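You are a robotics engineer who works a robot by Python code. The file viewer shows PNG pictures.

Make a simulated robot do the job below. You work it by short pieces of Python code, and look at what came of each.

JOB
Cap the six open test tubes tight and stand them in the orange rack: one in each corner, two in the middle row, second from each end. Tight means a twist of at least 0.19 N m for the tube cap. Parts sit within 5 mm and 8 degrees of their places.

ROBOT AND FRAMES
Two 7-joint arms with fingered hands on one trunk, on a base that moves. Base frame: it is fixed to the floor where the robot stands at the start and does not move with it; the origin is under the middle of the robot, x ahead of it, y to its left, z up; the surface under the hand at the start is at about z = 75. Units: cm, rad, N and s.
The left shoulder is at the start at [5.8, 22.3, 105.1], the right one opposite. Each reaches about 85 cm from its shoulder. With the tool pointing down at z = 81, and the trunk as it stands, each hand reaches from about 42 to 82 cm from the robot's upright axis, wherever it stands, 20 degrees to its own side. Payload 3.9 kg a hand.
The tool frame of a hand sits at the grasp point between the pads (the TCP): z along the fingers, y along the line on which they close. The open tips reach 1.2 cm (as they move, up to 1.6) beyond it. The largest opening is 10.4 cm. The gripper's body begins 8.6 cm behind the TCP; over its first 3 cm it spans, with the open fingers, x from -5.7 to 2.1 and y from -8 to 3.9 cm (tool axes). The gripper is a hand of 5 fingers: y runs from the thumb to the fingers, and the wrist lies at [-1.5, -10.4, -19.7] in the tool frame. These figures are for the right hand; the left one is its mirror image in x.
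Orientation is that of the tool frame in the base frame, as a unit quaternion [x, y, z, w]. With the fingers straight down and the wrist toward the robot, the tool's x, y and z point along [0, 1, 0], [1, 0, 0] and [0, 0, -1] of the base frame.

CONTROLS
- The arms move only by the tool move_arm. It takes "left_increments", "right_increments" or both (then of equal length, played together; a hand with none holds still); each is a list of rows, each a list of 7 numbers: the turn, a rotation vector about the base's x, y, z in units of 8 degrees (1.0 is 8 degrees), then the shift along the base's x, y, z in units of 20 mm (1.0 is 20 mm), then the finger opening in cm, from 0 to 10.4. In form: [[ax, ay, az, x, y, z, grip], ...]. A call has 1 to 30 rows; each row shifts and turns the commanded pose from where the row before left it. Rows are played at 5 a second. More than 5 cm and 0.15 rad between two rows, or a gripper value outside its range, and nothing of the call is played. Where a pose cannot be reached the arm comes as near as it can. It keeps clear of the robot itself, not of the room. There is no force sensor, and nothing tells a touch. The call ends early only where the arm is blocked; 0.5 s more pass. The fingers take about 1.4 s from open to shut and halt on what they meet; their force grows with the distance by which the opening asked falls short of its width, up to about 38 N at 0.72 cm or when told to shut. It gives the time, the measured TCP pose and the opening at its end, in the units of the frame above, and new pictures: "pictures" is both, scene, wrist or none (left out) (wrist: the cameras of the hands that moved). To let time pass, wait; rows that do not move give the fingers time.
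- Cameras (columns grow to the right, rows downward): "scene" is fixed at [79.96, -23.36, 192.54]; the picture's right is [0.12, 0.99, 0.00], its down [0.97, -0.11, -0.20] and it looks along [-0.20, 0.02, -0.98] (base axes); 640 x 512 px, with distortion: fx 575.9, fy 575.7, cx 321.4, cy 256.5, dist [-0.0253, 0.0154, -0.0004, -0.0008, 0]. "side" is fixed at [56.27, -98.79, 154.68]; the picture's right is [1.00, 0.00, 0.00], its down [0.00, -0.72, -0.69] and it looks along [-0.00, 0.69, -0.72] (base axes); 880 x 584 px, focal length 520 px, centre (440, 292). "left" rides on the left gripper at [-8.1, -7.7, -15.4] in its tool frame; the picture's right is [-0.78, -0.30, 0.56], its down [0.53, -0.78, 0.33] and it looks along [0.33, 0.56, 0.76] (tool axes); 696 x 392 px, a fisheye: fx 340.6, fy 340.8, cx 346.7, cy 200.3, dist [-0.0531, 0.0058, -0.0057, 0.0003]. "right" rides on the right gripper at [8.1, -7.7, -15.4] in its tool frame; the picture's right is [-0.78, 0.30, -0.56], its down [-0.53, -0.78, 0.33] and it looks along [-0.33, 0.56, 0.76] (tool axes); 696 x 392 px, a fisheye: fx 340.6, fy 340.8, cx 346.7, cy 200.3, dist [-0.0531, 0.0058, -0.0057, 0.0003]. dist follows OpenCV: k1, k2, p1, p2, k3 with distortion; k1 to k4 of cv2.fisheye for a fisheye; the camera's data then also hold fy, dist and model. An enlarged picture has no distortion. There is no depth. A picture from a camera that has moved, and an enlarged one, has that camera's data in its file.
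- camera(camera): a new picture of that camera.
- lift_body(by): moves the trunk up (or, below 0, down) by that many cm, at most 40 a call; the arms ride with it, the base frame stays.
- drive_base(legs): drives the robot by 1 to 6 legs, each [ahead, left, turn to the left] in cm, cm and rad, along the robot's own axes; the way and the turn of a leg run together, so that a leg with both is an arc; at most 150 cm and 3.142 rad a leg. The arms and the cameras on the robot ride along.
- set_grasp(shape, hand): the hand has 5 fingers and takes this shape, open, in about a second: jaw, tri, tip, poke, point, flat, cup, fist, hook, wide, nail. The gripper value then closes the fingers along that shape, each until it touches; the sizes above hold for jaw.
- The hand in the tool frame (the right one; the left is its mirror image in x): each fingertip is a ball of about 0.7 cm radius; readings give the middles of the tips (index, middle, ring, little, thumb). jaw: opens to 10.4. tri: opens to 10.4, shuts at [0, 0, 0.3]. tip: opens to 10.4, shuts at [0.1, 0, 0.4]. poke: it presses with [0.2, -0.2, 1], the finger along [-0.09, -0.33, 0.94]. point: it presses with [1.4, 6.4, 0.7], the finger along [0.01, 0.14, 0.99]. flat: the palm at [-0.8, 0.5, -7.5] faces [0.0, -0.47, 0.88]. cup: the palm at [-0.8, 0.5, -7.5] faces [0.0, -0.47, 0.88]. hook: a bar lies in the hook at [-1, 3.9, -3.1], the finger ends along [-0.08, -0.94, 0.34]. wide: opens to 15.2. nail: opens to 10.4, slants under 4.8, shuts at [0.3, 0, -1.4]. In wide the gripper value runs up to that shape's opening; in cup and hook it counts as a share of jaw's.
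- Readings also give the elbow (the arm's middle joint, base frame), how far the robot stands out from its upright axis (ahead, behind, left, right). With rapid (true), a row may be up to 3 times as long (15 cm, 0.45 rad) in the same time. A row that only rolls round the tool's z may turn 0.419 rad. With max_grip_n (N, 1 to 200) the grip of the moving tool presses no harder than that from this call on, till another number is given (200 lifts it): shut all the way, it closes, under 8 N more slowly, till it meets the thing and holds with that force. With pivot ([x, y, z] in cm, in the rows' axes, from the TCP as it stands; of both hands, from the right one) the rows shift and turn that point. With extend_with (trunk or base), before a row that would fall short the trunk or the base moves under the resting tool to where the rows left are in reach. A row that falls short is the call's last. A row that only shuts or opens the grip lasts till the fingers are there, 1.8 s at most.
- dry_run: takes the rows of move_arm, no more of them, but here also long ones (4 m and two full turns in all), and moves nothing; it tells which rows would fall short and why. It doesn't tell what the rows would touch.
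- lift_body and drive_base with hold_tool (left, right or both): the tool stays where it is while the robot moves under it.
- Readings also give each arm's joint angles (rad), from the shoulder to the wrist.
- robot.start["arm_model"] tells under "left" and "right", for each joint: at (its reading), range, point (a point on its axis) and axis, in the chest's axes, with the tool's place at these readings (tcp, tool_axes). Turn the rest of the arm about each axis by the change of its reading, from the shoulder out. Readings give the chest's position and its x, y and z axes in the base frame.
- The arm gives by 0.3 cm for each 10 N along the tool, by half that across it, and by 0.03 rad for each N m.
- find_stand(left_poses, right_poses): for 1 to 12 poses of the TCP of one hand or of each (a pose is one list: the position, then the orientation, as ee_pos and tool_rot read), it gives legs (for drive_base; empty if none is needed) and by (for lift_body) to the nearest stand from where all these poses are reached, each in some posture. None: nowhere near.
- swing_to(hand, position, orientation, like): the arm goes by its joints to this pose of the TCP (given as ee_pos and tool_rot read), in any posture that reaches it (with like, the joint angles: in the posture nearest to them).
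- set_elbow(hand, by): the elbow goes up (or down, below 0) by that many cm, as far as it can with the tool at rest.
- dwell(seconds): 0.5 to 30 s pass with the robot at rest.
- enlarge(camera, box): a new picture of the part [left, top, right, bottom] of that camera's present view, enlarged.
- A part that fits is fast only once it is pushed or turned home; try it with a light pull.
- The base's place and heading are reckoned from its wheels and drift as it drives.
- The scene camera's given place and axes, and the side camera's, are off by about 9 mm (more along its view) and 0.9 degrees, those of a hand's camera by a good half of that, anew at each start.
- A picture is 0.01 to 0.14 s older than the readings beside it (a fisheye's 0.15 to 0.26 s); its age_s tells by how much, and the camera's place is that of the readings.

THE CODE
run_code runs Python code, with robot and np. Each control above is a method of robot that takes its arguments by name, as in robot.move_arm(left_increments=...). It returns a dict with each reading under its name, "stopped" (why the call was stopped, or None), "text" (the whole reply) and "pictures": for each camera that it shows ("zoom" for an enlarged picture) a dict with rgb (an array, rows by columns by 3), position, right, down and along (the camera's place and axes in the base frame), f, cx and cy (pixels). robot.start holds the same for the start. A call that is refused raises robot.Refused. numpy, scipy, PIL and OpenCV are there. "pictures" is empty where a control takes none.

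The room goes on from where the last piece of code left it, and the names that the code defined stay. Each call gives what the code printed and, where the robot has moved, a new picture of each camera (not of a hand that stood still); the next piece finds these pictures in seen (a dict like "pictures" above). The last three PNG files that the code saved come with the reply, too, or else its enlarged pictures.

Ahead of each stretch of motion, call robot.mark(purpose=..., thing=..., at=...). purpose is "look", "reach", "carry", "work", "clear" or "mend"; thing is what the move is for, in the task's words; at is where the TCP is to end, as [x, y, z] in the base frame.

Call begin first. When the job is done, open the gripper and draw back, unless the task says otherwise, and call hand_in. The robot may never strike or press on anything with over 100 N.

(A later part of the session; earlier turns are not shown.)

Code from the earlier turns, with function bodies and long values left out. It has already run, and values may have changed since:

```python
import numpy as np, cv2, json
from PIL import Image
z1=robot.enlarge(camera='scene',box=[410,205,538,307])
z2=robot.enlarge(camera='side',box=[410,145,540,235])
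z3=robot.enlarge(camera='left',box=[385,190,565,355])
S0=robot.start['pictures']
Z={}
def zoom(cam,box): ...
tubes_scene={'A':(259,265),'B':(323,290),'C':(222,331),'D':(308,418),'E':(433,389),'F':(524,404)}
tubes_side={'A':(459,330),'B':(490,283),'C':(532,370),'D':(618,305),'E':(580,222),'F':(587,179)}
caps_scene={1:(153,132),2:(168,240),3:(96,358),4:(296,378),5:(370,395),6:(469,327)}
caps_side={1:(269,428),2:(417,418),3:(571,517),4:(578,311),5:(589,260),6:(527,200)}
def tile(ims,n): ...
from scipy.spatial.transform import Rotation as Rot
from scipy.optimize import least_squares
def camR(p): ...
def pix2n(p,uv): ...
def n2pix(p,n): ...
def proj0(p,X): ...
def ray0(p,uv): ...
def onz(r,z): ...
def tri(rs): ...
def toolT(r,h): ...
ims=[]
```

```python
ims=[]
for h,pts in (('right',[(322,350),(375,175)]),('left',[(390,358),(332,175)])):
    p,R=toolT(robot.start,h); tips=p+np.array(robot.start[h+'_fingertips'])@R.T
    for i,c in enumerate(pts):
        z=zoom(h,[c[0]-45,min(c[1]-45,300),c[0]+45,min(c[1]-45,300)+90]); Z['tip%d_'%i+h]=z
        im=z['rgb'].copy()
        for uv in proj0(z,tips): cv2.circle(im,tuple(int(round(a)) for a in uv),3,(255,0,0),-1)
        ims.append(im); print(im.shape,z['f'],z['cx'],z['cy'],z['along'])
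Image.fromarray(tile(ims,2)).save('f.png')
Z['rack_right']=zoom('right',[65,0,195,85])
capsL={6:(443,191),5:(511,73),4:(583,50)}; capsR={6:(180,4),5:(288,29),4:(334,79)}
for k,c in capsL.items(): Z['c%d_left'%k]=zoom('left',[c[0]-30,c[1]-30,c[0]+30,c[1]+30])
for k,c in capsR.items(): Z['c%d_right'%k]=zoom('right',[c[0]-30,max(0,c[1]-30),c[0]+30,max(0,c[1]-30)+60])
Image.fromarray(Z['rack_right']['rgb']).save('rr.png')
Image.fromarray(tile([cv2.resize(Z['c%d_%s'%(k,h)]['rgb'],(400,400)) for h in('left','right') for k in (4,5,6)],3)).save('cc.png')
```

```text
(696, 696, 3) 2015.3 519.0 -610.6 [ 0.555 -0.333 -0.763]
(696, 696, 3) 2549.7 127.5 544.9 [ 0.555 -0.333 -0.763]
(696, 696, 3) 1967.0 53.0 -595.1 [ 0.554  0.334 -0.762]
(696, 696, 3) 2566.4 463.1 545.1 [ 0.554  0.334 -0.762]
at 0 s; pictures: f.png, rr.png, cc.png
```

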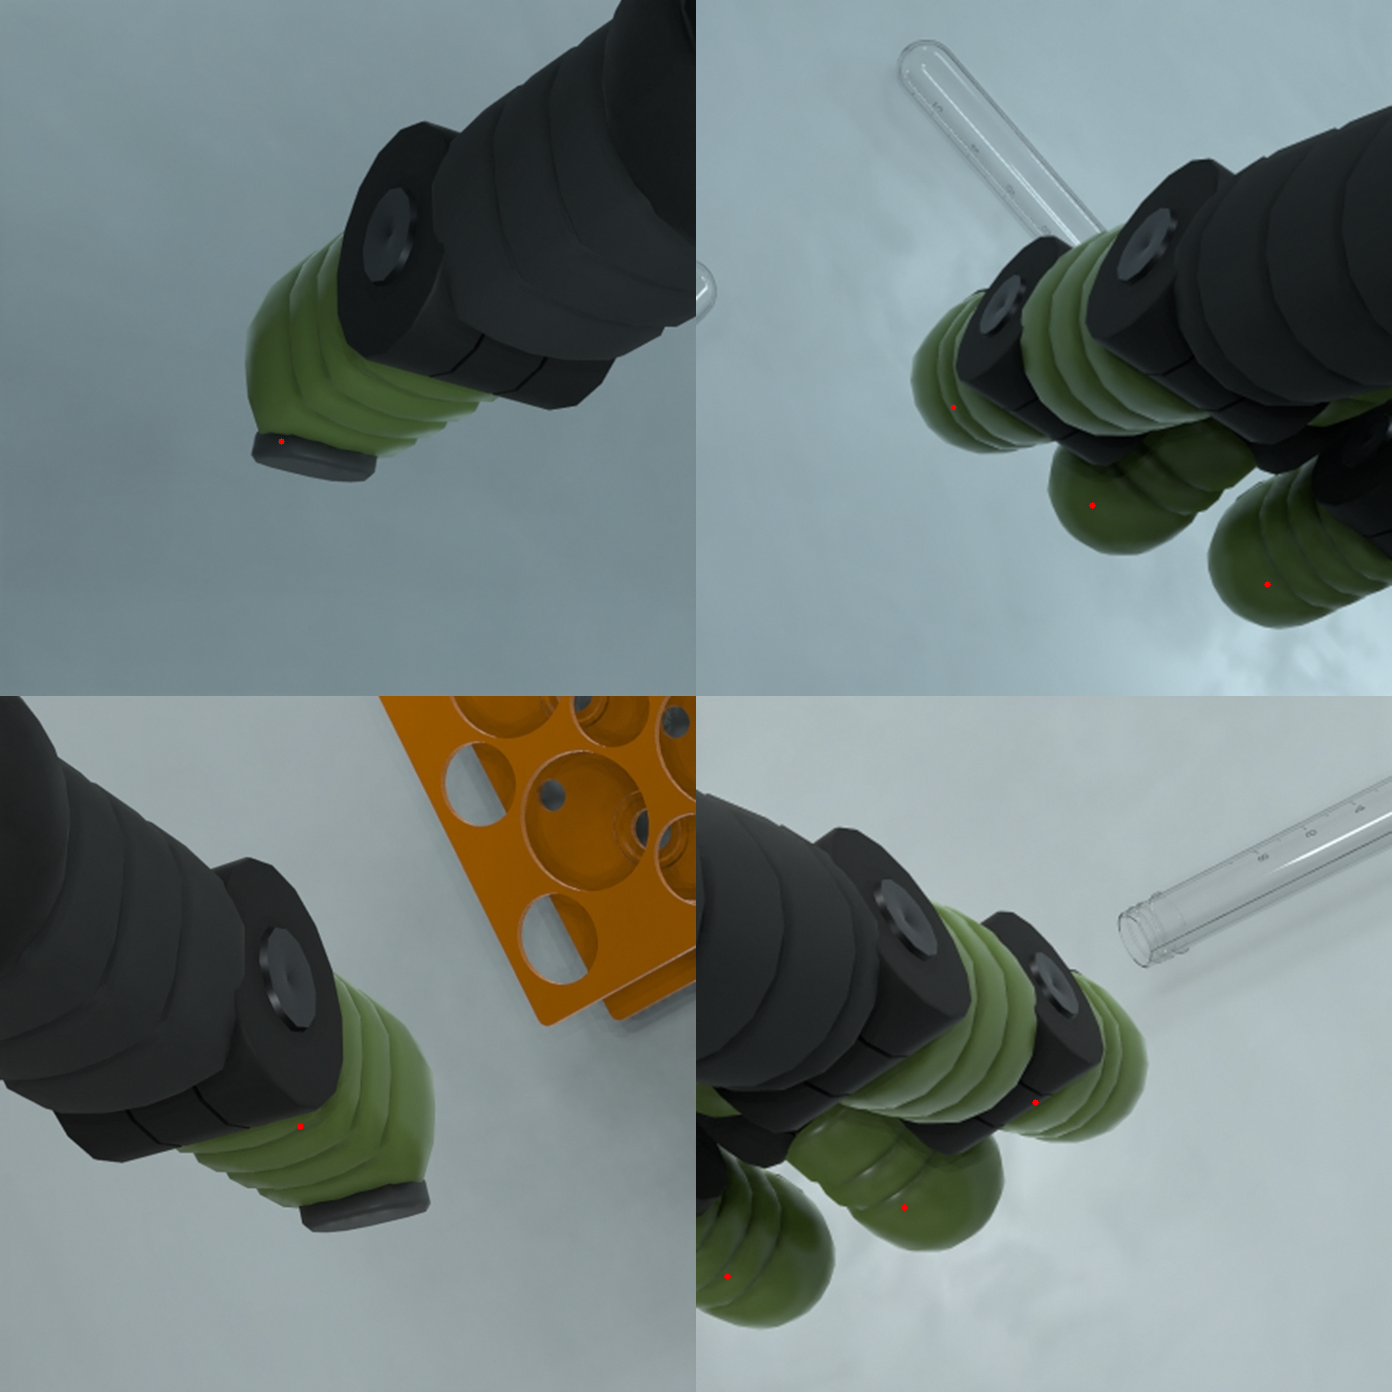

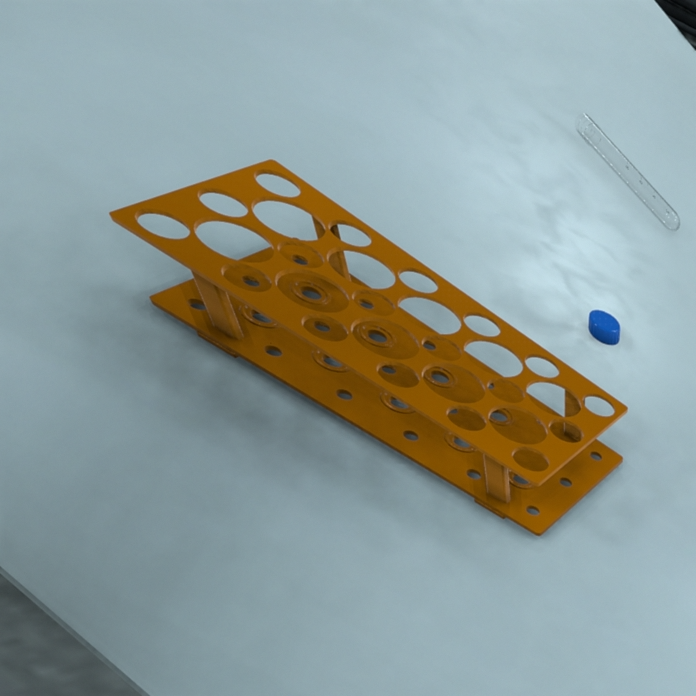

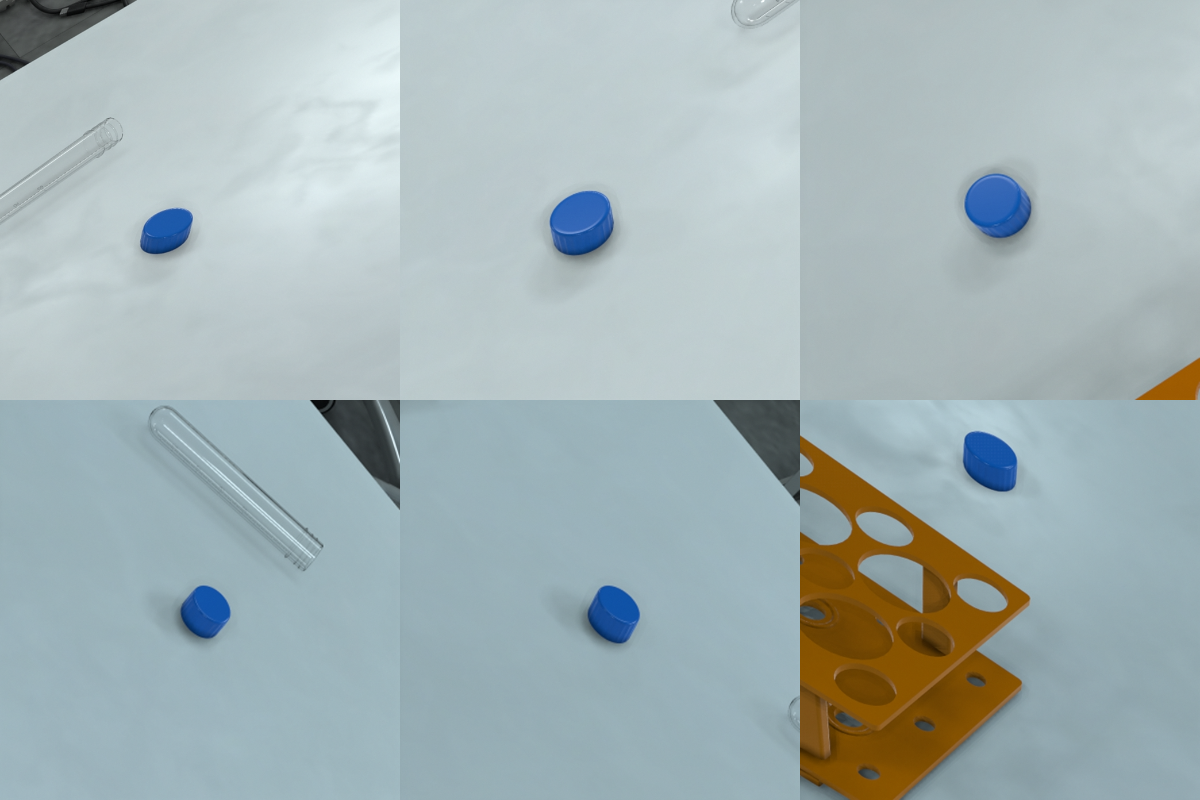

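```python
import pickle
# ---- views: each has cam, pic (intrinsics + given pose), stand id
def bluecen(p,near=None,ret=False):
    im=p['rgb'].astype(float); m=((im[...,2]-im[...,0])>0.55*np.maximum(im[...,2],1))&(im[...,2]>45)
    n,lab,st,ce=cv2.connectedComponentsWithStats(m.astype(np.uint8))
    c=np.array(near) if near is not None else np.array(im.shape[1::-1])/2
    ok=[i for i in range(1,n) if st[i,4]>150]
    if not ok: return None
    i=min(ok,key=lambda i:np.linalg.norm(ce[i]-c))
    cs,_=cv2.findContours((lab==i).astype(np.uint8),cv2.RETR_EXTERNAL,cv2.CHAIN_APPROX_NONE)
    hull=cv2.convexHull(cs[0]); M=cv2.moments(hull)
    cen=np.array([M['m10']/M['m00'],M['m01']/M['m00']])
    return (cen,cs[0][:,0].astype(float)) if ret else cen
OBS=[]  # dict(cam,pic,key,uv,sig(px) or sigcm,stand,view)
def addobs(cam,pic,key,uv,sig=1.0,sigcm=0.0,stand=0,view='start'):
    OBS.append(dict(cam=cam,pos=np.array(pic['position'],float),R=camR(pic),f=pic['f'],n=pix2n(pic,np.array(uv,float)+0.5)[0],key=key,sig=sig,sigcm=sigcm,stand=stand,view=view))
rs=[[(86,197),(167,182),(248,168),(330,153),(411,139),(492,125)],[(103,278),(185,263),(267,248),(348,234),(430,219),(512,205)],[(121,359),(203,344),(286,330),(368,315),(450,301),(532,286)]]
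for j in range(3):
    for i in range(6): addobs('scene',Z['rack_scene'],('top',i,j),rs[j][i],1.5)
rd=[[(325,380),(420,376),(514,372)],[(316,322),(410,319),(502,315)],[(308,266),(400,263),(491,260)],[(300,213),(391,210),(481,207)],[(293,162),(382,159),(470,156)],[(286,113),(373,110),(460,107)]]
for j in range(3):
    for i in range(6): addobs('side',Z['rack_side'],('top',i,j),rd[i][j],1.5)
for (i,j),uv in {(0,0):(322,472),(0,1):(415,468),(0,2):(508,465),(1,1):(405,411),(1,2):(497,408)}.items(): addobs('side',Z['rack_side'],('bot',i,j),uv,2)
rl=[[(500,268),(419,314),(342,358),(269,399),(199,439),(133,477)],[(438,196),(363,242),(291,285),(223,327),(158,366),(96,403)],[(383,132),(312,176),(245,219),(182,260),(121,299),(63,337)]]
for j in range(3):
    for i in range(6): addobs('left',Z['rack_left'],('top',i,j),rl[j][i],1.5)
for (i,j),uv in {(5,0):(162,225),(4,0):(247,275),(3,0):(326,326),(1,0):(466,418),(0,0):(530,460),(5,2):(277,183),(4,2):(350,234),(3,2):(417,281),(2,2):(481,324),(1,2):(541,366),(0,2):(599,405),(5,1):(223,203),(0,1):(566,431)}.items(): addobs('right',Z['rack_right'],('top',i,j),uv,2)
for (i,j),uv in {(5,0):(197,303),(4,0):(273,351),(3,0):(344,394),(2,0):(411,436),(1,0):(474,474),(0,0):(532,510),(0,1):(565,482),(0,2):(595,456)}.items(): addobs('right',Z['rack_right'],('bot',i,j),uv,2)
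for k in range(1,7):
    for cam in('scene','side','left','right'):
        z=Z.get('c%d_%s'%(k,cam))
        if z is not None: addobs(cam,z,('cap',k),bluecen(z),0.7)
TIP={}
for h in('left','right'):
    p,R=toolT(robot.start,h); TIP[h]=p+np.array(robot.start[h+'_fingertips'])@R.T
for cam,zk,h,i,uv in [('side','fleft_side','left',4,(142,266)),('side','fleft_side','left',0,(552,277)),('side','fright_side','right',4,(42,219)),('side','fright_side','right',3,(542,264)),
   ('scene','fleft_scene','left',0,(238,312)),('scene','fleft_scene','left',3,(478,268)),('scene','fright_scene','right',0,(460,296)),('scene','fright_scene','right',3,(253,274)),
   ('right','tip1_right','right',0,(294,375)),('right','tip1_right','right',1,(429,478)),('right','tip1_right','right',2,(589,553)),('right','tip0_right','right',4,(335,350)),
   ('left','tip1_left','left',0,(374,369)),('left','tip1_left','left',1,(232,479)),('left','tip1_left','left',2,(64,559)),('left','tip0_left','left',4,(345,409))]:
    addobs(cam,Z[zk],('fix',tuple(TIP[h][i])),uv,2,0.15)
# ---- parameters
P={'cam_scene':np.zeros(6),'cam_side':np.zeros(6),'cam_left':np.zeros(6),'cam_right':np.zeros(6),
   'rack':np.array([60,6,1.8]),'rdim':np.array([3.3,3.3,81,75.5]),'zcap':np.array([75.6])}
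for k in range(1,7): P['cap%d'%k]=onz(ray0(S0['scene'],caps_scene[k]),75.6)[:2]
PRI={'cam_scene':(0,[.012]*3+[.6,.6,1.0]),'cam_side':(0,[.012]*3+[.6,.6,1.0]),'cam_left':(0,[.007]*3+[.4]*3),'cam_right':(0,[.007]*3+[.4]*3)}
def standT(P,s):
    # reported frame -> world
    if ('stand%d'%s) not in P: return np.eye(3),np.zeros(3)
    d=P['stand%d'%s]; R=Rot.from_rotvec([0,0,d[2]]).as_matrix(); c=np.array([60,-10,0.])
    return R,c-R@c+[d[0],d[1],0]
def campose(P,cam,pos,R,stand=0,view=None):
    c=P['cam_'+cam]; R2=R@Rot.from_rotvec(c[:3]).as_matrix(); p2=pos+R@c[3:6]
    if cam in('left','right'):
        Rs,ts=standT(P,stand); R2=Rs@R2; p2=Rs@p2+ts
        k='v_%s_%s'%(cam,view)
        if k in P: R2=Rot.from_rotvec(P[k][:3]).as_matrix()@R2; p2=p2+P[k][3:]
    return p2,R2
def holexy(P,i,j):
    x,y,a=P['rack']; u=np.array([np.cos(a),np.sin(a)]); v=np.array([u[1],-u[0]])
    return np.array([x,y])+(i-2.5)*P['rdim'][0]*u+(j-1)*P['rdim'][1]*v
def point(P,key,stand=0):
    if key[0]=='top': return np.r_[holexy(P,key[1],key[2]),P['rdim'][2]]
    if key[0]=='bot': return np.r_[holexy(P,key[1],key[2]),P['rdim'][3]]
    if key[0]=='cap': return np.r_[P['cap%d'%key[1]],P['zcap'][0]]
    if key[0]=='fix':
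        Rs,ts=standT(P,stand); return Rs@np.array(key[1])+ts
    if key[0]=='pt': return P[key[1]]
def resid(P,verbose=False):
    out=[];cache={}
    for o in OBS:
        ck=(o['cam'],o['view'],o['stand'],tuple(o['pos']))
        if ck not in cache: cache[ck]=campose(P,o['cam'],o['pos'],o['R'],o['stand'],o['view'])
        p,R=cache[ck]
        Xc=(point(P,o['key'],o['stand'])-p)@R
        e=Xc[:2]/Xc[2]-o['n']; s=np.hypot(o['sig']/o['f'],o['sigcm']/Xc[2]); out.append(e/s)
        if verbose and (verbose==2 or np.abs(e/s).max()>2): print(o['cam'],o['view'],o['key'][0],np.round(o['key'][1:],1) if o['key'][0]!='pt' else o['key'][1],'px',e*o['f'],'cm',e*Xc[2])
    for k,(m,s) in PRI.items(): out.append((P[k]-m)/np.array(s))
    return np.concatenate(out)
def solve(free=None,verbose=1):
    global COV
    ks=[k for k in P if free is None or k in free]; sz=np.cumsum([0]+[len(P[k]) for k in ks])
    def un(x):
        Q=dict(P)
        for i,k in enumerate(ks): Q[k]=x[sz[i]:sz[i+1]]
        return Q
    r=least_squares(lambda x:resid(un(x)),np.concatenate([P[k] for k in ks]),loss='soft_l1',f_scale=2,x_scale='jac')
    P.update(un(r.x)); C=np.linalg.pinv(r.jac.T@r.jac); sd=np.sqrt(np.diag(C))
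    print('cost',r.cost,'n',len(r.fun))
    if verbose:
        for i,k in enumerate(ks):
            if not k.startswith('v_') or verbose>1: print(k,np.round(P[k],4),'+-',np.round(sd[sz[i]:sz[i+1]],3))
        resid(P,True)
solve()
```

```text
cost 21.13749572879379 n 252
cam_scene [-0.016 -0.004 -0.009 -0.318  0.043 -2.142] +- [0.001 0.002 0.002 0.207 0.171 0.191]
cam_side [-0.012 -0.004 -0.    -0.462 -0.251  1.352] +- [0.001 0.002 0.002 0.194 0.124 0.215]
cam_left [-0.001 -0.004  0.007 -0.173  0.218  0.06 ] +- [0.003 0.002 0.002 0.08  0.098 0.094]
cam_right [-0.002 -0.007  0.003 -0.202  0.217 -1.001] +- [0.002 0.002 0.001 0.092 0.088 0.1  ]
rack [61.908  8.769  1.641] +- [0.068 0.083 0.002]
rdim [ 3.421  3.422 79.884 75.651] +- [0.009 0.012 0.113 0.122]
zcap [75.68] +- [0.126]
cap1 [ 27.146 -55.373] +- [0.115 0.135]
cap2 [ 51.581 -53.49 ] +- [0.104 0.113]
cap3 [ 74.762 -69.525] +- [0.147 0.141]
cap4 [ 82.899 -29.408] +- [0.106 0.083]
cap5 [ 87.814 -14.859] +- [0.106 0.084]
cap6 [76.633  6.936] +- [0.087 0.09 ]
at 0 s; pictures: none, as the robot has not moved
```

```python
def cam_of(cam,pic,stand=0,view=None): return campose(P,cam,np.array(pic['position'],float),camR(pic),stand,view)
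def ray(cam,pic,uv,stand=0,view=None):
    p,R=cam_of(cam,pic,stand,view); d=R@np.r_[pix2n(pic,np.array(uv,float)+0.5)[0],1]; return p,d/np.linalg.norm(d)
def proj(cam,pic,X,stand=0,view=None):
    p,R=cam_of(cam,pic,stand,view); Xc=(np.atleast_2d(X)-p)@R; return n2pix(pic,Xc[:,:2]/Xc[:,2:])-0.5
# mouth centre, bottom-ball centre (manual)
TS={'A':((350,97),(292,394)),'B':((1099-640,346),(843-640,172)),'C':((1443-1280,237),(1748-1280,290)),'D':((151,780-512),(468,756-512)),'E':((992-640,602-512),(926-640,918-512)),'F':((1764-1280,788-512),(1450-1280,748-512))}
TD={'A':((247,259),(613,341)),'B':((1427-880,198),(1215-880,387)),'C':((412,1041-584),(478,719-584)),'D':((1355-880,1019-584),(1285-880,748-584)),'E':((279,1433-1168),(591,1501-1168)),'F':((1328-880,1379-1168),(1315-880,1537-1168))}
TUBE={}
for k in 'ABCDEF':
    e=[]
    for i in(0,1):
        r1=ray('scene',Z['t'+k+'_scene'],TS[k][i]); r2=ray('side',Z['t'+k+'_side'],TD[k][i])
        X,d=tri([r1,r2]); e.append(X); print(k,i,X,np.round(d,3))
    v=e[0]-e[1]; print('   len',np.linalg.norm(v),'dir deg',np.degrees(np.arctan2(v[1],v[0])))
    TUBE[k]=e
# cap size by silhouette
def capfit(items,x0,fixdim=None):
    def sup(cam,pic,c,r,h,dirs):
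        t=np.linspace(0,2*np.pi,120); ring=np.c_[np.cos(t)*r,np.sin(t)*r,0*t]
        uv=proj(cam,pic,np.vstack([c+ring+[0,0,h/2],c+ring-[0,0,h/2]])); return (uv@dirs.T).max(0)
    a=np.linspace(0,2*np.pi,24,endpoint=False); dirs=np.c_[np.cos(a),np.sin(a)]
    S=[(bluecen(pic,ret=True)[1]@dirs.T).max(0)+0.4 for cam,pic in items]
    f=lambda x:np.concatenate([sup(cam,pic,x[:3],x[3],x[4],dirs)-s for (cam,pic),s in zip(items,S)])
    r=least_squares(f,x0); return r.x,np.sqrt(np.mean(r.fun**2))
for k in range(1,7): print(k,capfit([(c,Z['c%d_%s'%(k,c)]) for c in('scene','side')],np.r_[P['cap%d'%k],75.7,1,1.3]))
p,R=cam_of('scene',Z['rack_scene']); d=((point(P,('top',2,1))-p)@R)[2]; print('hole dia',41.5*d/Z['rack_scene']['f'],'tube dia',51*((TUBE['A'][0]-p)@R)[2]/4090)
for i,j in[(0,0),(0,2),(5,0),(5,2),(1,1),(4,1)]: print(i,j,holexy(P,i,j))
for uv in [(90,104),(10,420),(300,136),(640,191),(560,511)]: print(onz(ray('scene',S0['scene'],uv),75))
im=cv2.resize(Z['tD_scene']['rgb'][200:330,130:520],None,fx=4,fy=4,interpolation=cv2.INTER_CUBIC); Image.fromarray(im).save('a.png')
```

```text
A 0 [ 54.326 -33.488  75.86 ] [0.008 0.008]
A 1 [ 62.976 -35.962  75.867] [0.007 0.007]
   len 8.996697007966628 dir deg 164.03927236906677
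B 0 [ 68.707 -18.294  75.777] [0.002 0.002]
B 1 [ 62.82  -25.179  75.838] [0.004 0.004]
   len 9.058829145807492 dir deg 49.46243296904054
C 0 [ 70.82  -48.016  75.904] [0.009 0.009]
C 1 [ 73.289 -39.374  75.864] [0.001 0.001]
   len 8.987502672305467 dir deg -105.94407223906155
D 0 [ 90.774 -32.562  75.894] [0.009 0.009]
D 1 [ 91.084 -23.601  75.909] [0.016 0.016]
   len 8.966450210278749 dir deg -91.9809589483798
E 0 [83.555 -0.569 75.905] [0.016 0.016]
E 1 [92.039 -3.691 75.943] [0.008 0.008]
   len 9.040666773043647 dir deg 159.80195057096023
F 0 [94.059 20.219 75.898] [0.032 0.032]
F 1 [92.005 11.506 75.914] [0.03 0.03]
   len 8.951108411088292 dir deg 76.73141713414147
1 (array([ 27.148, -55.368,  75.674,   0.966,   1.078]), np.float64(0.2715727147967679))
2 (array([ 51.581, -53.485,  75.67 ,   0.969,   1.059]), np.float64(0.2577438940654833))
3 (array([ 74.76 , -69.519,  75.675,   0.975,   1.027]), np.float64(0.21745751848802922))
4 (array([ 82.889, -29.413,  75.696,   0.968,   1.068]), np.float64(0.3247994694793783))
5 (array([ 87.818, -14.845,  75.661,   0.955,   1.103]), np.float64(0.5408613608926066))
6 (array([76.629,  6.913, 75.693,  0.962,  1.083]), np.float64(0.3600882377869347))
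hole dia 1.6936440580822911 tube dia 1.5130000445873875
0 0 [59.093 -0.002]
0 2 [65.92   0.477]
5 0 [57.896 17.061]
5 2 [64.723 17.54 ]
1 1 [62.267  3.65 ]
4 1 [61.549 13.888]
[ 18.565 -69.137  75.   ]
[ 85.21  -87.689  75.   ]
[ 31.23  -23.301  75.   ]
[51.606 48.835 75.   ]
[114.197  19.698  75.   ]
at 0 s; pictures: a.png
```

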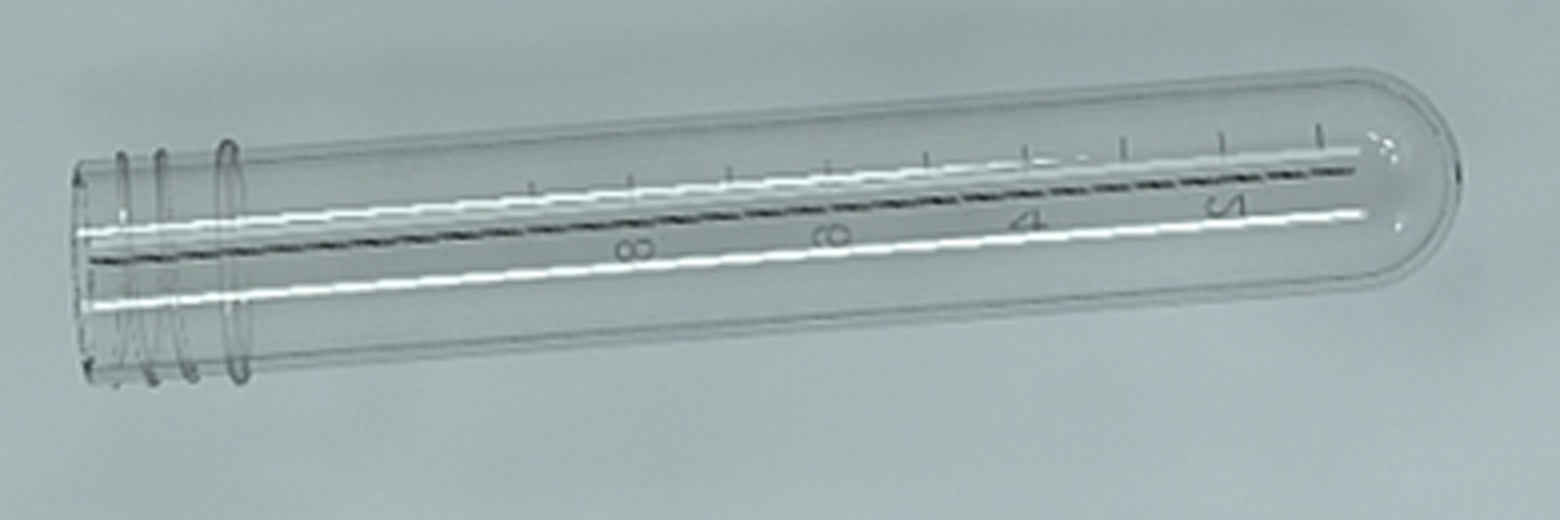

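```python
AM=robot.start['arm_model']
def rodr(a,t):
    K=np.array([[0,-a[2],a[1]],[a[2],0,-a[0]],[-a[1],a[0],0]]); return np.eye(3)+np.sin(t)*K+(1-np.cos(t))*K@K
ARM={}
for h in('left','right'):
    m=AM[h]; ax=np.array(m['axis']); ax/=np.linalg.norm(ax,axis=1)[:,None]
    U,_,Vt=np.linalg.svd(np.array(m['tool_axes']).T)
    ARM[h]=dict(q0=np.array(m['at']),lo=np.array(m['range'])[:,0],hi=np.array(m['range'])[:,1],pt=np.array(m['point']),ax=ax,tcp=np.array(m['tcp']),R=U@Vt)
def chest_of(r):
    U,_,Vt=np.linalg.svd(np.array(r['chest axes']).T); return np.array(r['chest position']),U@Vt
def fk(h,q,ch):
    A=ARM[h]; R=ch[1].copy(); t=ch[0].copy(); ps=[];axs=[]
    for i in range(7):
        ps.append(R@A['pt'][i]+t); axs.append(R@A['ax'][i])
        Ri=rodr(A['ax'][i],q[i]-A['q0'][i]); t=t+R@(A['pt'][i]-Ri@A['pt'][i]); R=R@Ri
    return R@A['tcp']+t,R@A['R'],np.array(ps),np.array(axs)
CH0=chest_of(robot.start)
for h in ARM: 
    p,R,ps,_=fk(h,robot.start[h+'_joint angles'],CH0); print(h,p,robot.start[h+'_ee_pos']); print(ps); print('wrist in tool',(ps[5]-p)@R,(ps[6]-p)@R)
def logR(R):
    c=np.clip((np.trace(R)-1)/2,-1,1); t=np.arccos(c); w=np.array([R[2,1]-R[1,2],R[0,2]-R[2,0],R[1,0]-R[0,1]])
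    if t>3.0: return Rot.from_matrix(R).as_rotvec()
    return w*(0.5 if t<1e-6 else t/(2*np.sin(t)))
def ik(h,p,R,q,ch,it=60,mar=0.08):
    A=ARM[h]; q=np.array(q,float); lo=A['lo']+mar; hi=A['hi']-mar; mid=(lo+hi)/2; w=(hi-lo)/2
    for k in range(it):
        pc,Rc,ps,axs=fk(h,q,ch); e=np.r_[(p-pc)/30,logR(R@Rc.T)]
        J=np.vstack([np.cross(axs,pc-ps).T/30,axs.T])
        err=np.linalg.norm(e)
        if err<1e-3 and k>6: break
        g=-((q-mid)/w)**5*0.15
        free=np.ones(7,bool)
        for _ in range(3):
            Jf=J*free; Ji=Jf.T@np.linalg.inv(Jf@Jf.T+1e-3*np.eye(6))
            dq=Ji@e+((np.eye(7)-Ji@Jf)@(g*free))*free*(1 if k<it-15 else 0)
            bad=((q+dq<lo)&(q<=lo+1e-6))|((q+dq>hi)&(q>=hi-1e-6))
            if not(bad&free).any(): break
            free&=~bad
        dq*=min(1,0.3/np.abs(dq).max()); q=np.clip(q+dq,lo,hi)
    return q,err
RD=np.array([[0,1,0],[1,0,0],[0,0,-1.]])
def Rz(d): return rodr(np.array([0,0,1.]),np.radians(d))
def down(psi): return Rz(psi)@RD
def yawrange(h,p,ch,q0=None):
    q,e=ik(h,np.array(p,float),down(0),ARM[h]['q0'] if q0 is None else q0,ch,120); out=[]
    if e>0.01: return None
    for s in(-1,1):
        qq=q.copy(); a=0
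        while abs(a)<270:
            q2,e=ik(h,np.array(p,float),down(a+s*10),qq,ch,40)
            if e>0.01: break
            qq=q2; a+=s*10
        out.append(a)
    return out
for z in(76.2,86,95):
    print('z',z)
    for x in(30,40,50,60): print(x,[yawrange('right',[x,y,z],CH0) for y in(-40,-25,-10,5,20)])
```

```text
left [ 59.469   9.878 106.91 ] [59.65, 9.81, 106.89]
[[  5.76   15.361 105.002]
 [  5.759  22.311 105.   ]
 [ 15.13   25.274 105.035]
 [ 37.433  30.796 106.461]
 [ 42.399  25.094 112.822]
 [ 49.013  11.373 126.632]
 [ 52.326  11.37  122.245]]
wrist in tool [  1.5   -10.443 -19.728] [  1.497  -7.133 -15.34 ]
right [ 36.224 -31.025 103.604] [36.44, -31.22, 103.6]
[[  5.765 -15.349 104.994]
 [  5.767 -22.299 104.996]
 [  4.512 -31.336 108.675]
 [  3.314 -52.212 118.29 ]
 [ 11.174 -46.748 120.756]
 [ 25.799 -32.536 123.335]
 [ 29.112 -32.537 118.939]]
wrist in tool [ -1.499 -10.452 -19.717] [ -1.502  -7.133 -15.326]
z 76.2
30 [None, None, None, None, None]
40 [[-120, 200], [-70, 180], None, None, None]
50 [[-120, 90], [-50, 110], None, None, None]
60 [[-70, 40], [-20, 50], None, None, None]
z 86
30 [None, None, None, None, None]
40 [[-120, 200], None, [0, 130], None, None]
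50 [[-140, 170], [-70, 140], None, None, None]
60 [[-90, 70], [-40, 80], None, None, None]
z 95
30 [[0, 120], None, None, None, None]
40 [[-140, 150], [-100, 200], [0, 140], None, None]
50 [[-130, 140], [-70, 150], [0, 100], None, None]
60 [[-90, 80], [-40, 90], None, None, None]
at 0 s; pictures: none, as the robot has not moved
```

```python
def vrodr(a,t):
    t=np.asarray(t); K=np.array([[0,-a[2],a[1]],[a[2],0,-a[0]],[-a[1],a[0],0]])
    return np.eye(3)+np.sin(t)[...,None,None]*K+(1-np.cos(t))[...,None,None]*(K@K)
def sub1(a,u,v):
    u=u-(u@a)[...,None]*a; v=v-(v@a)[...,None]*a
    return np.arctan2(np.cross(u,v)@a,(u*v).sum(-1))
def euler3(a1,a2,a3,R):
    v=R@a3; c=a1@a2; al=(c*(a2@a3)-v@a1)/(c*c-1); be=(c*(v@a1)-a2@a3)/(c*c-1); n=np.cross(a1,a2)
    g=np.sqrt(np.maximum((1-al**2-be**2-2*al*be*c)/(n@n),0)); out=[]
    for s in(1,-1):
        z=al[:,None]*a1+be[:,None]*a2+s*g[:,None]*n
        t2=sub1(a2,np.broadcast_to(a3,z.shape),z); t1=sub1(a1,z,v)
        R3=np.swapaxes(vrodr(a1,t1)@vrodr(a2,t2),1,2)@R
        u=np.cross(a3,a2); u/=np.linalg.norm(u)
        out.append(np.c_[t1,t2,sub1(a3,np.broadcast_to(u,z.shape),R3@u)])
    return out
SW=np.radians(np.arange(0,360,5))
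def wrap(a): return (a+np.pi)%(2*np.pi)-np.pi
def allik(h,p,R,ch):
    """-> q[2,2,nsw,7], margin[2,2,nsw], elbow[nsw,3]"""
    A=ARM[h]; p=ch[1].T@(np.array(p,float)-ch[0]); R=ch[1].T@R
    Rt=R@A['R'].T; W=p+Rt@(A['pt'][5]-A['tcp']); S=A['pt'][1]; E=A['pt'][3]; d=np.linalg.norm(W-S)
    q4=np.linspace(0.29,A['hi'][3]+0.3,200); Ws=E+vrodr(A['ax'][3],q4-A['q0'][3])@(A['pt'][5]-E); ds=np.linalg.norm(Ws-S,axis=1)
    if d>ds.max() or d<ds.min(): return None
    i0=ds.argmax(); q=np.interp(-d,-ds[i0:],q4[i0:]); R4=rodr(A['ax'][3],q-A['q0'][3]); w0=E+R4@(A['pt'][5]-E)-S
    def frame(w,e):
        x=w/np.linalg.norm(w); y=e-(e@x)*x; y/=np.linalg.norm(y); return np.c_[x,y,np.cross(x,y)]
    F0=frame(w0,E-S); F1=frame(W-S,np.array([0,0,-1.])); sg=1 if h=='left' else -1
    Rs=vrodr(F1[:,0],sg*SW)@F1@F0.T
    sh=euler3(*A['ax'][:3],Rs); wr=euler3(*A['ax'][4:],np.swapaxes(Rs@R4,1,2)@Rt)
    Q=np.zeros((2,2,len(SW),7))
    for i in(0,1):
        for j in(0,1): Q[i,j]=np.c_[sh[i],np.full(len(SW),q-A['q0'][3]),wr[j]]+A['q0']
    mid=(A['lo']+A['hi'])/2; Q=wrap(Q-mid)+mid
    mar=np.minimum(Q-A['lo'],A['hi']-Q).min(-1)
    el=(S+Rs@(E-S))@ch[1].T+ch[0]
    return Q,mar,el
def chest_at(x,y,th,ch=None):
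    ch=CH0 if ch is None else ch
    R=Rz(th); return R@ch[0]+[x,y,0],R@ch[1]
def okmask(h,p,R,ch,m=0.1):
    r=allik(h,p,R,ch)
    if r is None: return None
    Q,mar,el=r; ec=(el-ch[0])@ch[1]; sg=1 if h=='left' else -1
    ok=(mar>m)&(el[:,2]>84)&((sg*ec[:,1]>20)|(ec[:,0]>22))&(SW<np.radians(170))&(Q[...,3]>0.5)
    return ok,Q,mar,el
def yawmap(h,p,ch):
    s=[]
    for j in(0,1):
        t=''
        for psi in range(-180,270,15):
            r=okmask(h,p,down(psi),ch)
            n=0 if r is None else r[0][:,j].any(0).sum()
            t+=('|' if psi%90==0 else '')+('.' if n==0 else str(min(9,(n+2)//3)))
        s.append(t)
    return s
r=allik('right',robot.start['right_ee_pos'],RD,CH0); i=np.unravel_index(np.abs(r[0]-ARM['right']['q0']).sum(-1).argmin(),r[1].shape); print(i,r[0][i],r[2][i[2]])
r=allik('left',robot.start['left_ee_pos'],RD,CH0); i=np.unravel_index(np.abs(r[0]-ARM['left']['q0']).sum(-1).argmin(),r[1].shape); print(i,r[0][i],r[2][i[2]])
for z in(76.2,88):
    for x in(20,35,45,55,65):
        for y in(-45,-25,-5,15): print(z,x,y,yawmap('right',[x,y,z],CH0))
```

```text
(np.int64(1), np.int64(0), np.int64(18)) [ 0.492  1.977  0.231  2.309  1.79  -1.233  0.813] [  3.338 -52.211 118.296]
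(np.int64(0), np.int64(0), np.int64(12)) [ 1.762  0.319 -0.867  1.454  0.893 -1.896  0.804] [ 37.307  31.14  107.039]
76.2 20 -45 ['|43....|......|.67776|665654|43....', '|5544..|......|.88998|877665|5544..']
76.2 20 -25 ['|4.....|......|......|....65|4.....', '|4.....|......|......|....65|4.....']
76.2 20 -5 ['|766554|321...|......|...666|766554', '|776554|321...|......|...667|776554']
76.2 20 15 ['|51....|......|..1456|676666|51....', '|51....|......|..1356|651666|51....']
76.2 35 -45 ['|2...24|568888|798777|655554|2...24', '|444444|567766|639999|887655|444444']
76.2 35 -25 ['|33332.|......|...776|666654|33332.', '|333322|22....|...377|777654|333322']
76.2 35 -5 ['|555443|1..145|....55|666666|555443', '|555444|444445|....53|466666|555444']
76.2 35 15 ['|4.....|.....1|366778|877776|4.....', '|4.....|.....1|356777|388886|4.....']
76.2 45 -45 ['|...334|567788|888887|654332|...334', '|233334|567787|739999|976433|233334']
76.2 45 -25 ['|332...|333466|667766|666544|332...', '|333323|333456|665177|776544|333323']
76.2 45 -5 ['|5432..|.44456|666666|667665|5432..', '|543333|444456|666642|677765|543333']
76.2 45 15 ['|......|....14|678888|78876.|......', '|......|....14|567872|89996.|......']
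76.2 55 -45 ['|..2333|577888|888997|7.....|..2333', '|..2333|566788|749998|7.....|..2333']
76.2 55 -25 ['|2...23|344666|677777|776543|2...23', '|222323|344556|674578|776543|222323']
76.2 55 -5 ['|....23|344577|776777|78765.|....23', '|...123|344566|676517|89876.|...123']
76.2 55 15 ['|......|.....5|789999|87....|......', '|......|.....4|568819|98....|......']
76.2 65 -45 ['|......|999999|999...|......|......', '|......|766677|299...|......|......']
76.2 65 -25 ['|.....5|689877|778999|......|.....5', '|.....5|676666|752999|......|.....5']
76.2 65 -5 ['|......|.79999|889999|9.....|......', '|......|.66776|786399|9.....|......']
76.2 65 15 ['|......|......|.678..|......|......', '|......|......|.67...|......|......']
88 20 -45 ['|2.....|......|.25665|555443|2.....', '|333...|......|.25667|665443|333...']
88 20 -25 ['|......|......|......|......|......', '|......|......|......|......|......']
88 20 -5 ['|555544|332...|......|....66|555544', '|775544|332...|......|....88|775544']
88 20 15 ['|5.....|......|...567|888776|5.....', '|5.....|......|...567|862887|5.....']
88 35 -45 ['|1..233|445678|887765|544442|1..233', '|322333|445678|639888|765543|322333']
88 35 -25 ['|3222..|......|....77|665554|3222..', '|322222|2.....|....58|776554|322222']
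88 35 -5 ['|444431|..1335|....77|776655|444431', '|654433|333335|....7.|377766|654433']
88 35 15 ['|4.....|.....2|456889|988765|4.....', '|4.....|.....2|456888|299987|4.....']
88 45 -45 ['|..1223|445689|988766|543321|..1223', '|122223|445689|729998|765322|122223']
88 45 -25 ['|221..1|222345|778877|655433|221..1', '|222222|222345|777288|765433|222222']
88 45 -5 ['|3331.1|243446|677878|776544|3331.1', '|433333|343446|677842|877665|433333']
88 45 15 ['|......|....24|679999|88765.|......', '|......|....24|678982|89986.|......']
88 55 -45 ['|...122|356899|999876|5.....|...122', '|...122|356789|659998|7.....|...122']
88 55 -25 ['|...122|333456|789987|654321|...122', '|..1122|333456|772588|76542.|..1122']
88 55 -5 ['|....12|334556|789998|77653.|....12', '|....12|334556|788638|887641|....12']
88 55 15 ['|......|.....5|799998|87....|......', '|......|.....5|789818|98....|......']
88 65 -45 ['|.....7|799999|9998..|......|.....7', '|.....7|766688|1999..|......|.....7']
88 65 -25 ['|.....2|345799|999999|......|.....2', '|.....2|345767|752999|......|.....2']
88 65 -5 ['|......|.45699|999999|9.....|......', '|......|.45677|786299|9.....|......']
88 65 15 ['|......|......|26887.|......|......', '|......|......|268.7.|......|......']
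at 0 s; pictures: none, as the robot has not moved
```

```python
ZT=75.08
TDIR={};TM={}
for k in 'ABCDEF':
    m=onz(ray('scene',Z['t'+k+'_scene'],TS[k][0]),75.88); b=onz(ray('scene',Z['t'+k+'_scene'],TS[k][1]),75.88)
    v=m-b; TDIR[k]=np.degrees(np.arctan2(v[1],v[0])); TM[k]=m
def dvec(d): return np.array([np.cos(np.radians(d)),np.sin(np.radians(d)),0])
def nok(h,p,R,ch):
    r=okmask(h,p,R,ch); return 0 if r is None else int(r[0].any((0,1)).sum())
def standinfo(x,y,th):
    ch=chest_at(x,y,th); o={}
    for k in 'ABCDEF':
        g=TM[k]-4.3*dvec(TDIR[k]); g[2]=76.3
        o[k]=(nok('left',g,down(TDIR[k]+90),ch),nok('right',g,down(TDIR[k]-90),ch))
    for k in range(1,7):
        g=np.r_[P['cap%d'%k],76.3]
        o[k]=tuple(max(nok(h,g,down(th+s*a),ch) for a in(-60,-30,0,30)) for h,s in(('left',-1),('right',1)))
    o['rack']=tuple(min(max(nok(h,np.r_[holexy(P,i,j),86],down(th+s*a),ch) for a in(0,30,60)) for i,j in[(0,0),(5,2)]) for h,s in(('left',-1),('right',1)))
    return o
ne=np.array([0.962,-0.272])
for (x,y,th) in [(0,0,0),(14,0,0),(14,0,-16),(11,-10,-16),(9,-18,-16),(9,-18,0),(11,-10,-30),(17,10,0),(17,10,-16),(17,10,15),(11,-10,10),(14,0,-30),(14,0,15)]:
    print((x,y,th),'edge %.0f'%(36.4-ne@[x,y]),standinfo(x,y,th))
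a=zoom('side',[50,60,400,470]); b=zoom('side',[150,400,700,584]); c=zoom('scene',[260,0,480,176])
```

```text
(0, 0, 0) edge 36 {'A': (0, 25), 'B': (0, 23), 'C': (0, 0), 'D': (0, 0), 'E': (0, 0), 'F': (0, 0), 1: (0, 26), 2: (0, 34), 3: (0, 0), 4: (0, 0), 5: (0, 0), 6: (0, 0), 'rack': (28, 14)}
(14, 0, 0) edge 23 {'A': (0, 24), 'B': (0, 14), 'C': (0, 0), 'D': (0, 0), 'E': (0, 0), 'F': (0, 0), 1: (0, 22), 2: (0, 27), 3: (0, 0), 4: (0, 28), 5: (0, 29), 6: (24, 28), 'rack': (22, 24)}
(14, 0, -16) edge 23 {'A': (20, 20), 'B': (0, 20), 'C': (0, 0), 'D': (0, 0), 'E': (0, 0), 'F': (0, 0), 1: (0, 25), 2: (0, 24), 3: (0, 0), 4: (0, 29), 5: (29, 0), 6: (19, 0), 'rack': (19, 0)}
(11, -10, -16) edge 23 {'A': (28, 20), 'B': (0, 24), 'C': (0, 0), 'D': (0, 0), 'E': (0, 0), 'F': (0, 0), 1: (0, 24), 2: (0, 21), 3: (0, 0), 4: (0, 0), 5: (29, 0), 6: (23, 0), 'rack': (22, 0)}
(9, -18, -16) edge 23 {'A': (22, 22), 'B': (3, 16), 'C': (24, 0), 'D': (0, 0), 'E': (0, 0), 'F': (0, 0), 1: (0, 0), 2: (16, 18), 3: (0, 0), 4: (29, 0), 5: (28, 0), 6: (28, 0), 'rack': (24, 0)}
(9, -18, 0) edge 23 {'A': (26, 18), 'B': (0, 17), 'C': (0, 0), 'D': (0, 0), 'E': (0, 0), 'F': (0, 0), 1: (0, 0), 2: (0, 22), 3: (0, 27), 4: (0, 29), 5: (0, 0), 6: (28, 0), 'rack': (21, 0)}
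(11, -10, -30) edge 23 {'A': (20, 28), 'B': (7, 10), 'C': (28, 0), 'D': (0, 0), 'E': (0, 0), 'F': (0, 0), 1: (0, 22), 2: (24, 18), 3: (0, 0), 4: (29, 0), 5: (28, 0), 6: (27, 0), 'rack': (23, 0)}
(17, 10, 0) edge 23 {'A': (0, 27), 'B': (0, 18), 'C': (0, 0), 'D': (0, 0), 'E': (0, 0), 'F': (0, 0), 1: (0, 27), 2: (0, 32), 3: (0, 0), 4: (0, 27), 5: (0, 29), 6: (27, 24), 'rack': (20, 18)}
(17, 10, -16) edge 23 {'A': (0, 22), 'B': (0, 18), 'C': (0, 0), 'D': (0, 0), 'E': (0, 0), 'F': (0, 0), 1: (0, 28), 2: (0, 30), 3: (0, 0), 4: (0, 29), 5: (0, 29), 6: (20, 27), 'rack': (21, 24)}
(17, 10, 15) edge 23 {'A': (0, 27), 'B': (0, 21), 'C': (0, 0), 'D': (0, 0), 'E': (0, 27), 'F': (0, 29), 1: (0, 14), 2: (0, 29), 3: (0, 0), 4: (0, 34), 5: (0, 29), 6: (22, 18), 'rack': (25, 21)}
(11, -10, 10) edge 23 {'A': (0, 23), 'B': (0, 12), 'C': (0, 0), 'D': (0, 0), 'E': (0, 0), 'F': (0, 0), 1: (0, 10), 2: (0, 26), 3: (0, 34), 4: (0, 28), 5: (0, 29), 6: (29, 29), 'rack': (23, 24)}
(14, 0, -30) edge 23 {'A': (27, 25), 'B': (0, 24), 'C': (0, 0), 'D': (0, 0), 'E': (0, 0), 'F': (0, 0), 1: (0, 24), 2: (0, 21), 3: (0, 0), 4: (29, 0), 5: (29, 0), 6: (23, 0), 'rack': (21, 0)}
(14, 0, 15) edge 23 {'A': (0, 26), 'B': (0, 13), 'C': (0, 0), 'D': (0, 0), 'E': (0, 28), 'F': (0, 0), 1: (0, 9), 2: (0, 28), 3: (0, 31), 4: (0, 33), 5: (0, 28), 6: (27, 23), 'rack': (25, 19)}
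at 0 s; pictures: 044_zoom.png, 045_zoom.png, 046_zoom.png
```

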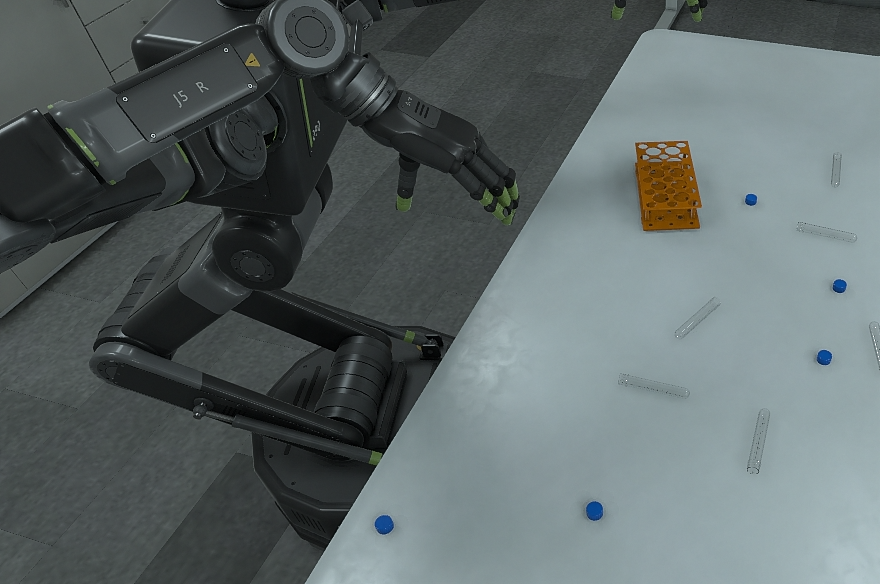

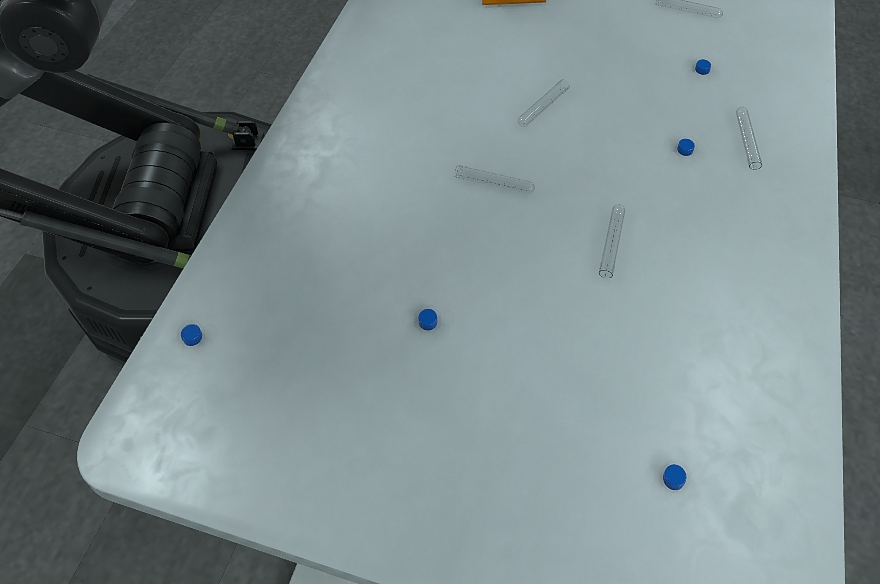

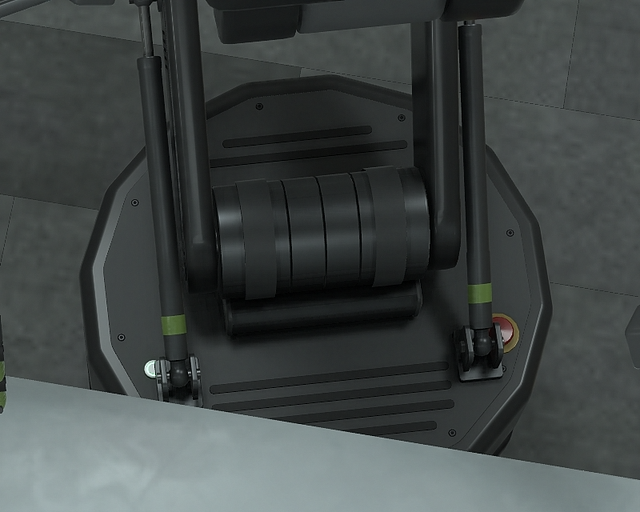

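```python
HOLES=[(0,0),(0,2),(1,1),(4,1),(5,0),(5,2)]
def wdist(h,p,R,ch):
    s=1 if h=='right' else -1
    W=np.array(p)+R@[-1.5*s,-10.45,-19.72]; S=ch[0]+ch[1]@ARM[h]['pt'][1]; return np.linalg.norm(W-S)
def feas(h,p,R,ch,dmax=60.5):
    return wdist(h,p,R,ch)<dmax and nok(h,p,R,ch)>=8
def standsets(x,y,th):
    ch=chest_at(x,y,th); o={}
    for h,s in(('left',-1),('right',1)):
        t=''
        for k in 'ABCDEF':
            g=TM[k]-4.3*dvec(TDIR[k]); g[2]=76.3
            t+=k if feas(h,g,down(TDIR[k]-90*s),ch) else '.'
        t+=' '
        for k in range(1,7):
            g=np.r_[P['cap%d'%k],76.3]
            t+=str(k) if any(feas(h,g,down(th+s*a),ch) for a in(0,30,-30,-60,60,-90)) else '.'
        t+=' '
        for n,(i,j) in enumerate(HOLES):
            t+='abcdef'[n] if any(feas(h,np.r_[holexy(P,i,j),86],down(th+s*a),ch) for a in(30,0,60)) else '.'
        o[h]=t
    return o
te=np.array([0.272,0.962])
for l in(-24,-16,-8,0,8,16):
    xy=ne*(36.4-18.5)+te*l
    for th in(-40,-30,-20,-10,0,10,20):
        o=standsets(*xy,th); print(np.round(xy,0),th,' L',o['left'],'  R',o['right'])
```

```text
[ 11. -28.] -40  L ABCD.. 12.456 abcdef   R A..... 12.... ......
[ 11. -28.] -30  L A.CD.. 12.456 abcdef   R A..... 12.... ......
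[ 11. -28.] -20  L A.CD.. 12.456 abcdef   R A..... .23... ......
[ 11. -28.] -10  L A.C... .2.456 abcdef   R A..... .23... ......
[ 11. -28.] 0  L A.C... .2...6 abcdef   R AB.... .234.. ......
[ 11. -28.] 10  L A..... .....6 abcdef   R AB.... .234.. abc...
[ 11. -28.] 20  L A..... .....6 abcdef   R ABC... .234.. abc...
[ 13. -20.] -40  L ABCD.. 12.456 abcdef   R A..... 12.... ......
[ 13. -20.] -30  L A.CD.. 12.456 abcdef   R A..... .2.... ......
[ 13. -20.] -20  L ABC... .2.456 abcdef   R A..... .23... ......
[ 13. -20.] -10  L A.C... .2.456 abcdef   R AB.... .234.. a.....
[ 13. -20.] 0  L A..... .....6 abcdef   R AB.... .234.. abc...
[ 13. -20.] 10  L A..... .....6 abcdef   R AB.... .234.. abcd..
[ 13. -20.] 20  L ...... .....6 abcdef   R ABC... .23456 abcdef
[ 15. -13.] -40  L ABCDE. 12.456 abcdef   R A..... 12.... ......
[ 15. -13.] -30  L ABCD.. .2.456 abcdef   R AB.... 12.... ......
[ 15. -13.] -20  L ABC... .2.456 abcdef   R AB.... 12.... a.....
[ 15. -13.] -10  L A..... ...456 abcdef   R AB.... 1234.. abc...
[ 15. -13.] 0  L A..... .....6 abcdef   R AB.... 123456 abcd..
[ 15. -13.] 10  L ...... .....6 abcdef   R AB.... 123456 abcdef
[ 15. -13.] 20  L ...... .....6 abcdef   R ABC... .23456 abcdef
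[17. -5.] -40  L ABCDE. .2.456 abcdef   R AB.... 12.... ......
[17. -5.] -30  L ABC.E. .2.456 abcdef   R AB.... 12.... a.....
[17. -5.] -20  L A..... ...456 abcdef   R AB.... 12.4.. abc...
[17. -5.] -10  L A..... ....56 abcdef   R AB.... 123456 abcd..
[17. -5.] 0  L ...... .....6 abcdef   R AB.... 123456 abcdef
[17. -5.] 10  L ...... .....6 abcdef   R AB.... 123456 abcdef
[17. -5.] 20  L ...... .....6 abcdef   R ABC.E. .23456 abcdef
[19.  3.] -40  L AB..E. ...456 .bcd.f   R AB.... 12.... ab....
[19.  3.] -30  L A...E. ...456 abcd.f   R AB.... 12.... abc...
[19.  3.] -20  L A..... ....56 abcd.f   R AB.... 12.4.6 abcde.
[19.  3.] -10  L ...... .....6 abcdef   R AB.... 12.456 abcdef
[19.  3.] 0  L ...... .....6 abcdef   R AB.... 12.456 abcdef
[19.  3.] 10  L ...... .....6 abcdef   R AB..E. 123456 abcdef
[19.  3.] 20  L ...... .....6 abcdef   R A.C.E. .23456 abcdef
[22. 11.] -40  L A...E. ...456 .bc..f   R AB.... 12.... abc...
[22. 11.] -30  L A...E. ....56 abc..f   R AB.... 12.4.6 abcdef
[22. 11.] -20  L ...... ....56 abcd.f   R AB.... 12.456 abcdef
[22. 11.] -10  L ...... .....6 abcd.f   R AB.... 12.456 abcdef
[22. 11.] 0  L ...... .....6 abcdef   R AB..E. 12.456 abcdef
[22. 11.] 10  L ...... .....6 abcdef   R AB..EF 12.456 .bcdef
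[22. 11.] 20  L ...... .....6 abcdef   R A...EF 12.456 .bcdef
at 0 s; pictures: none, as the robot has not moved
```

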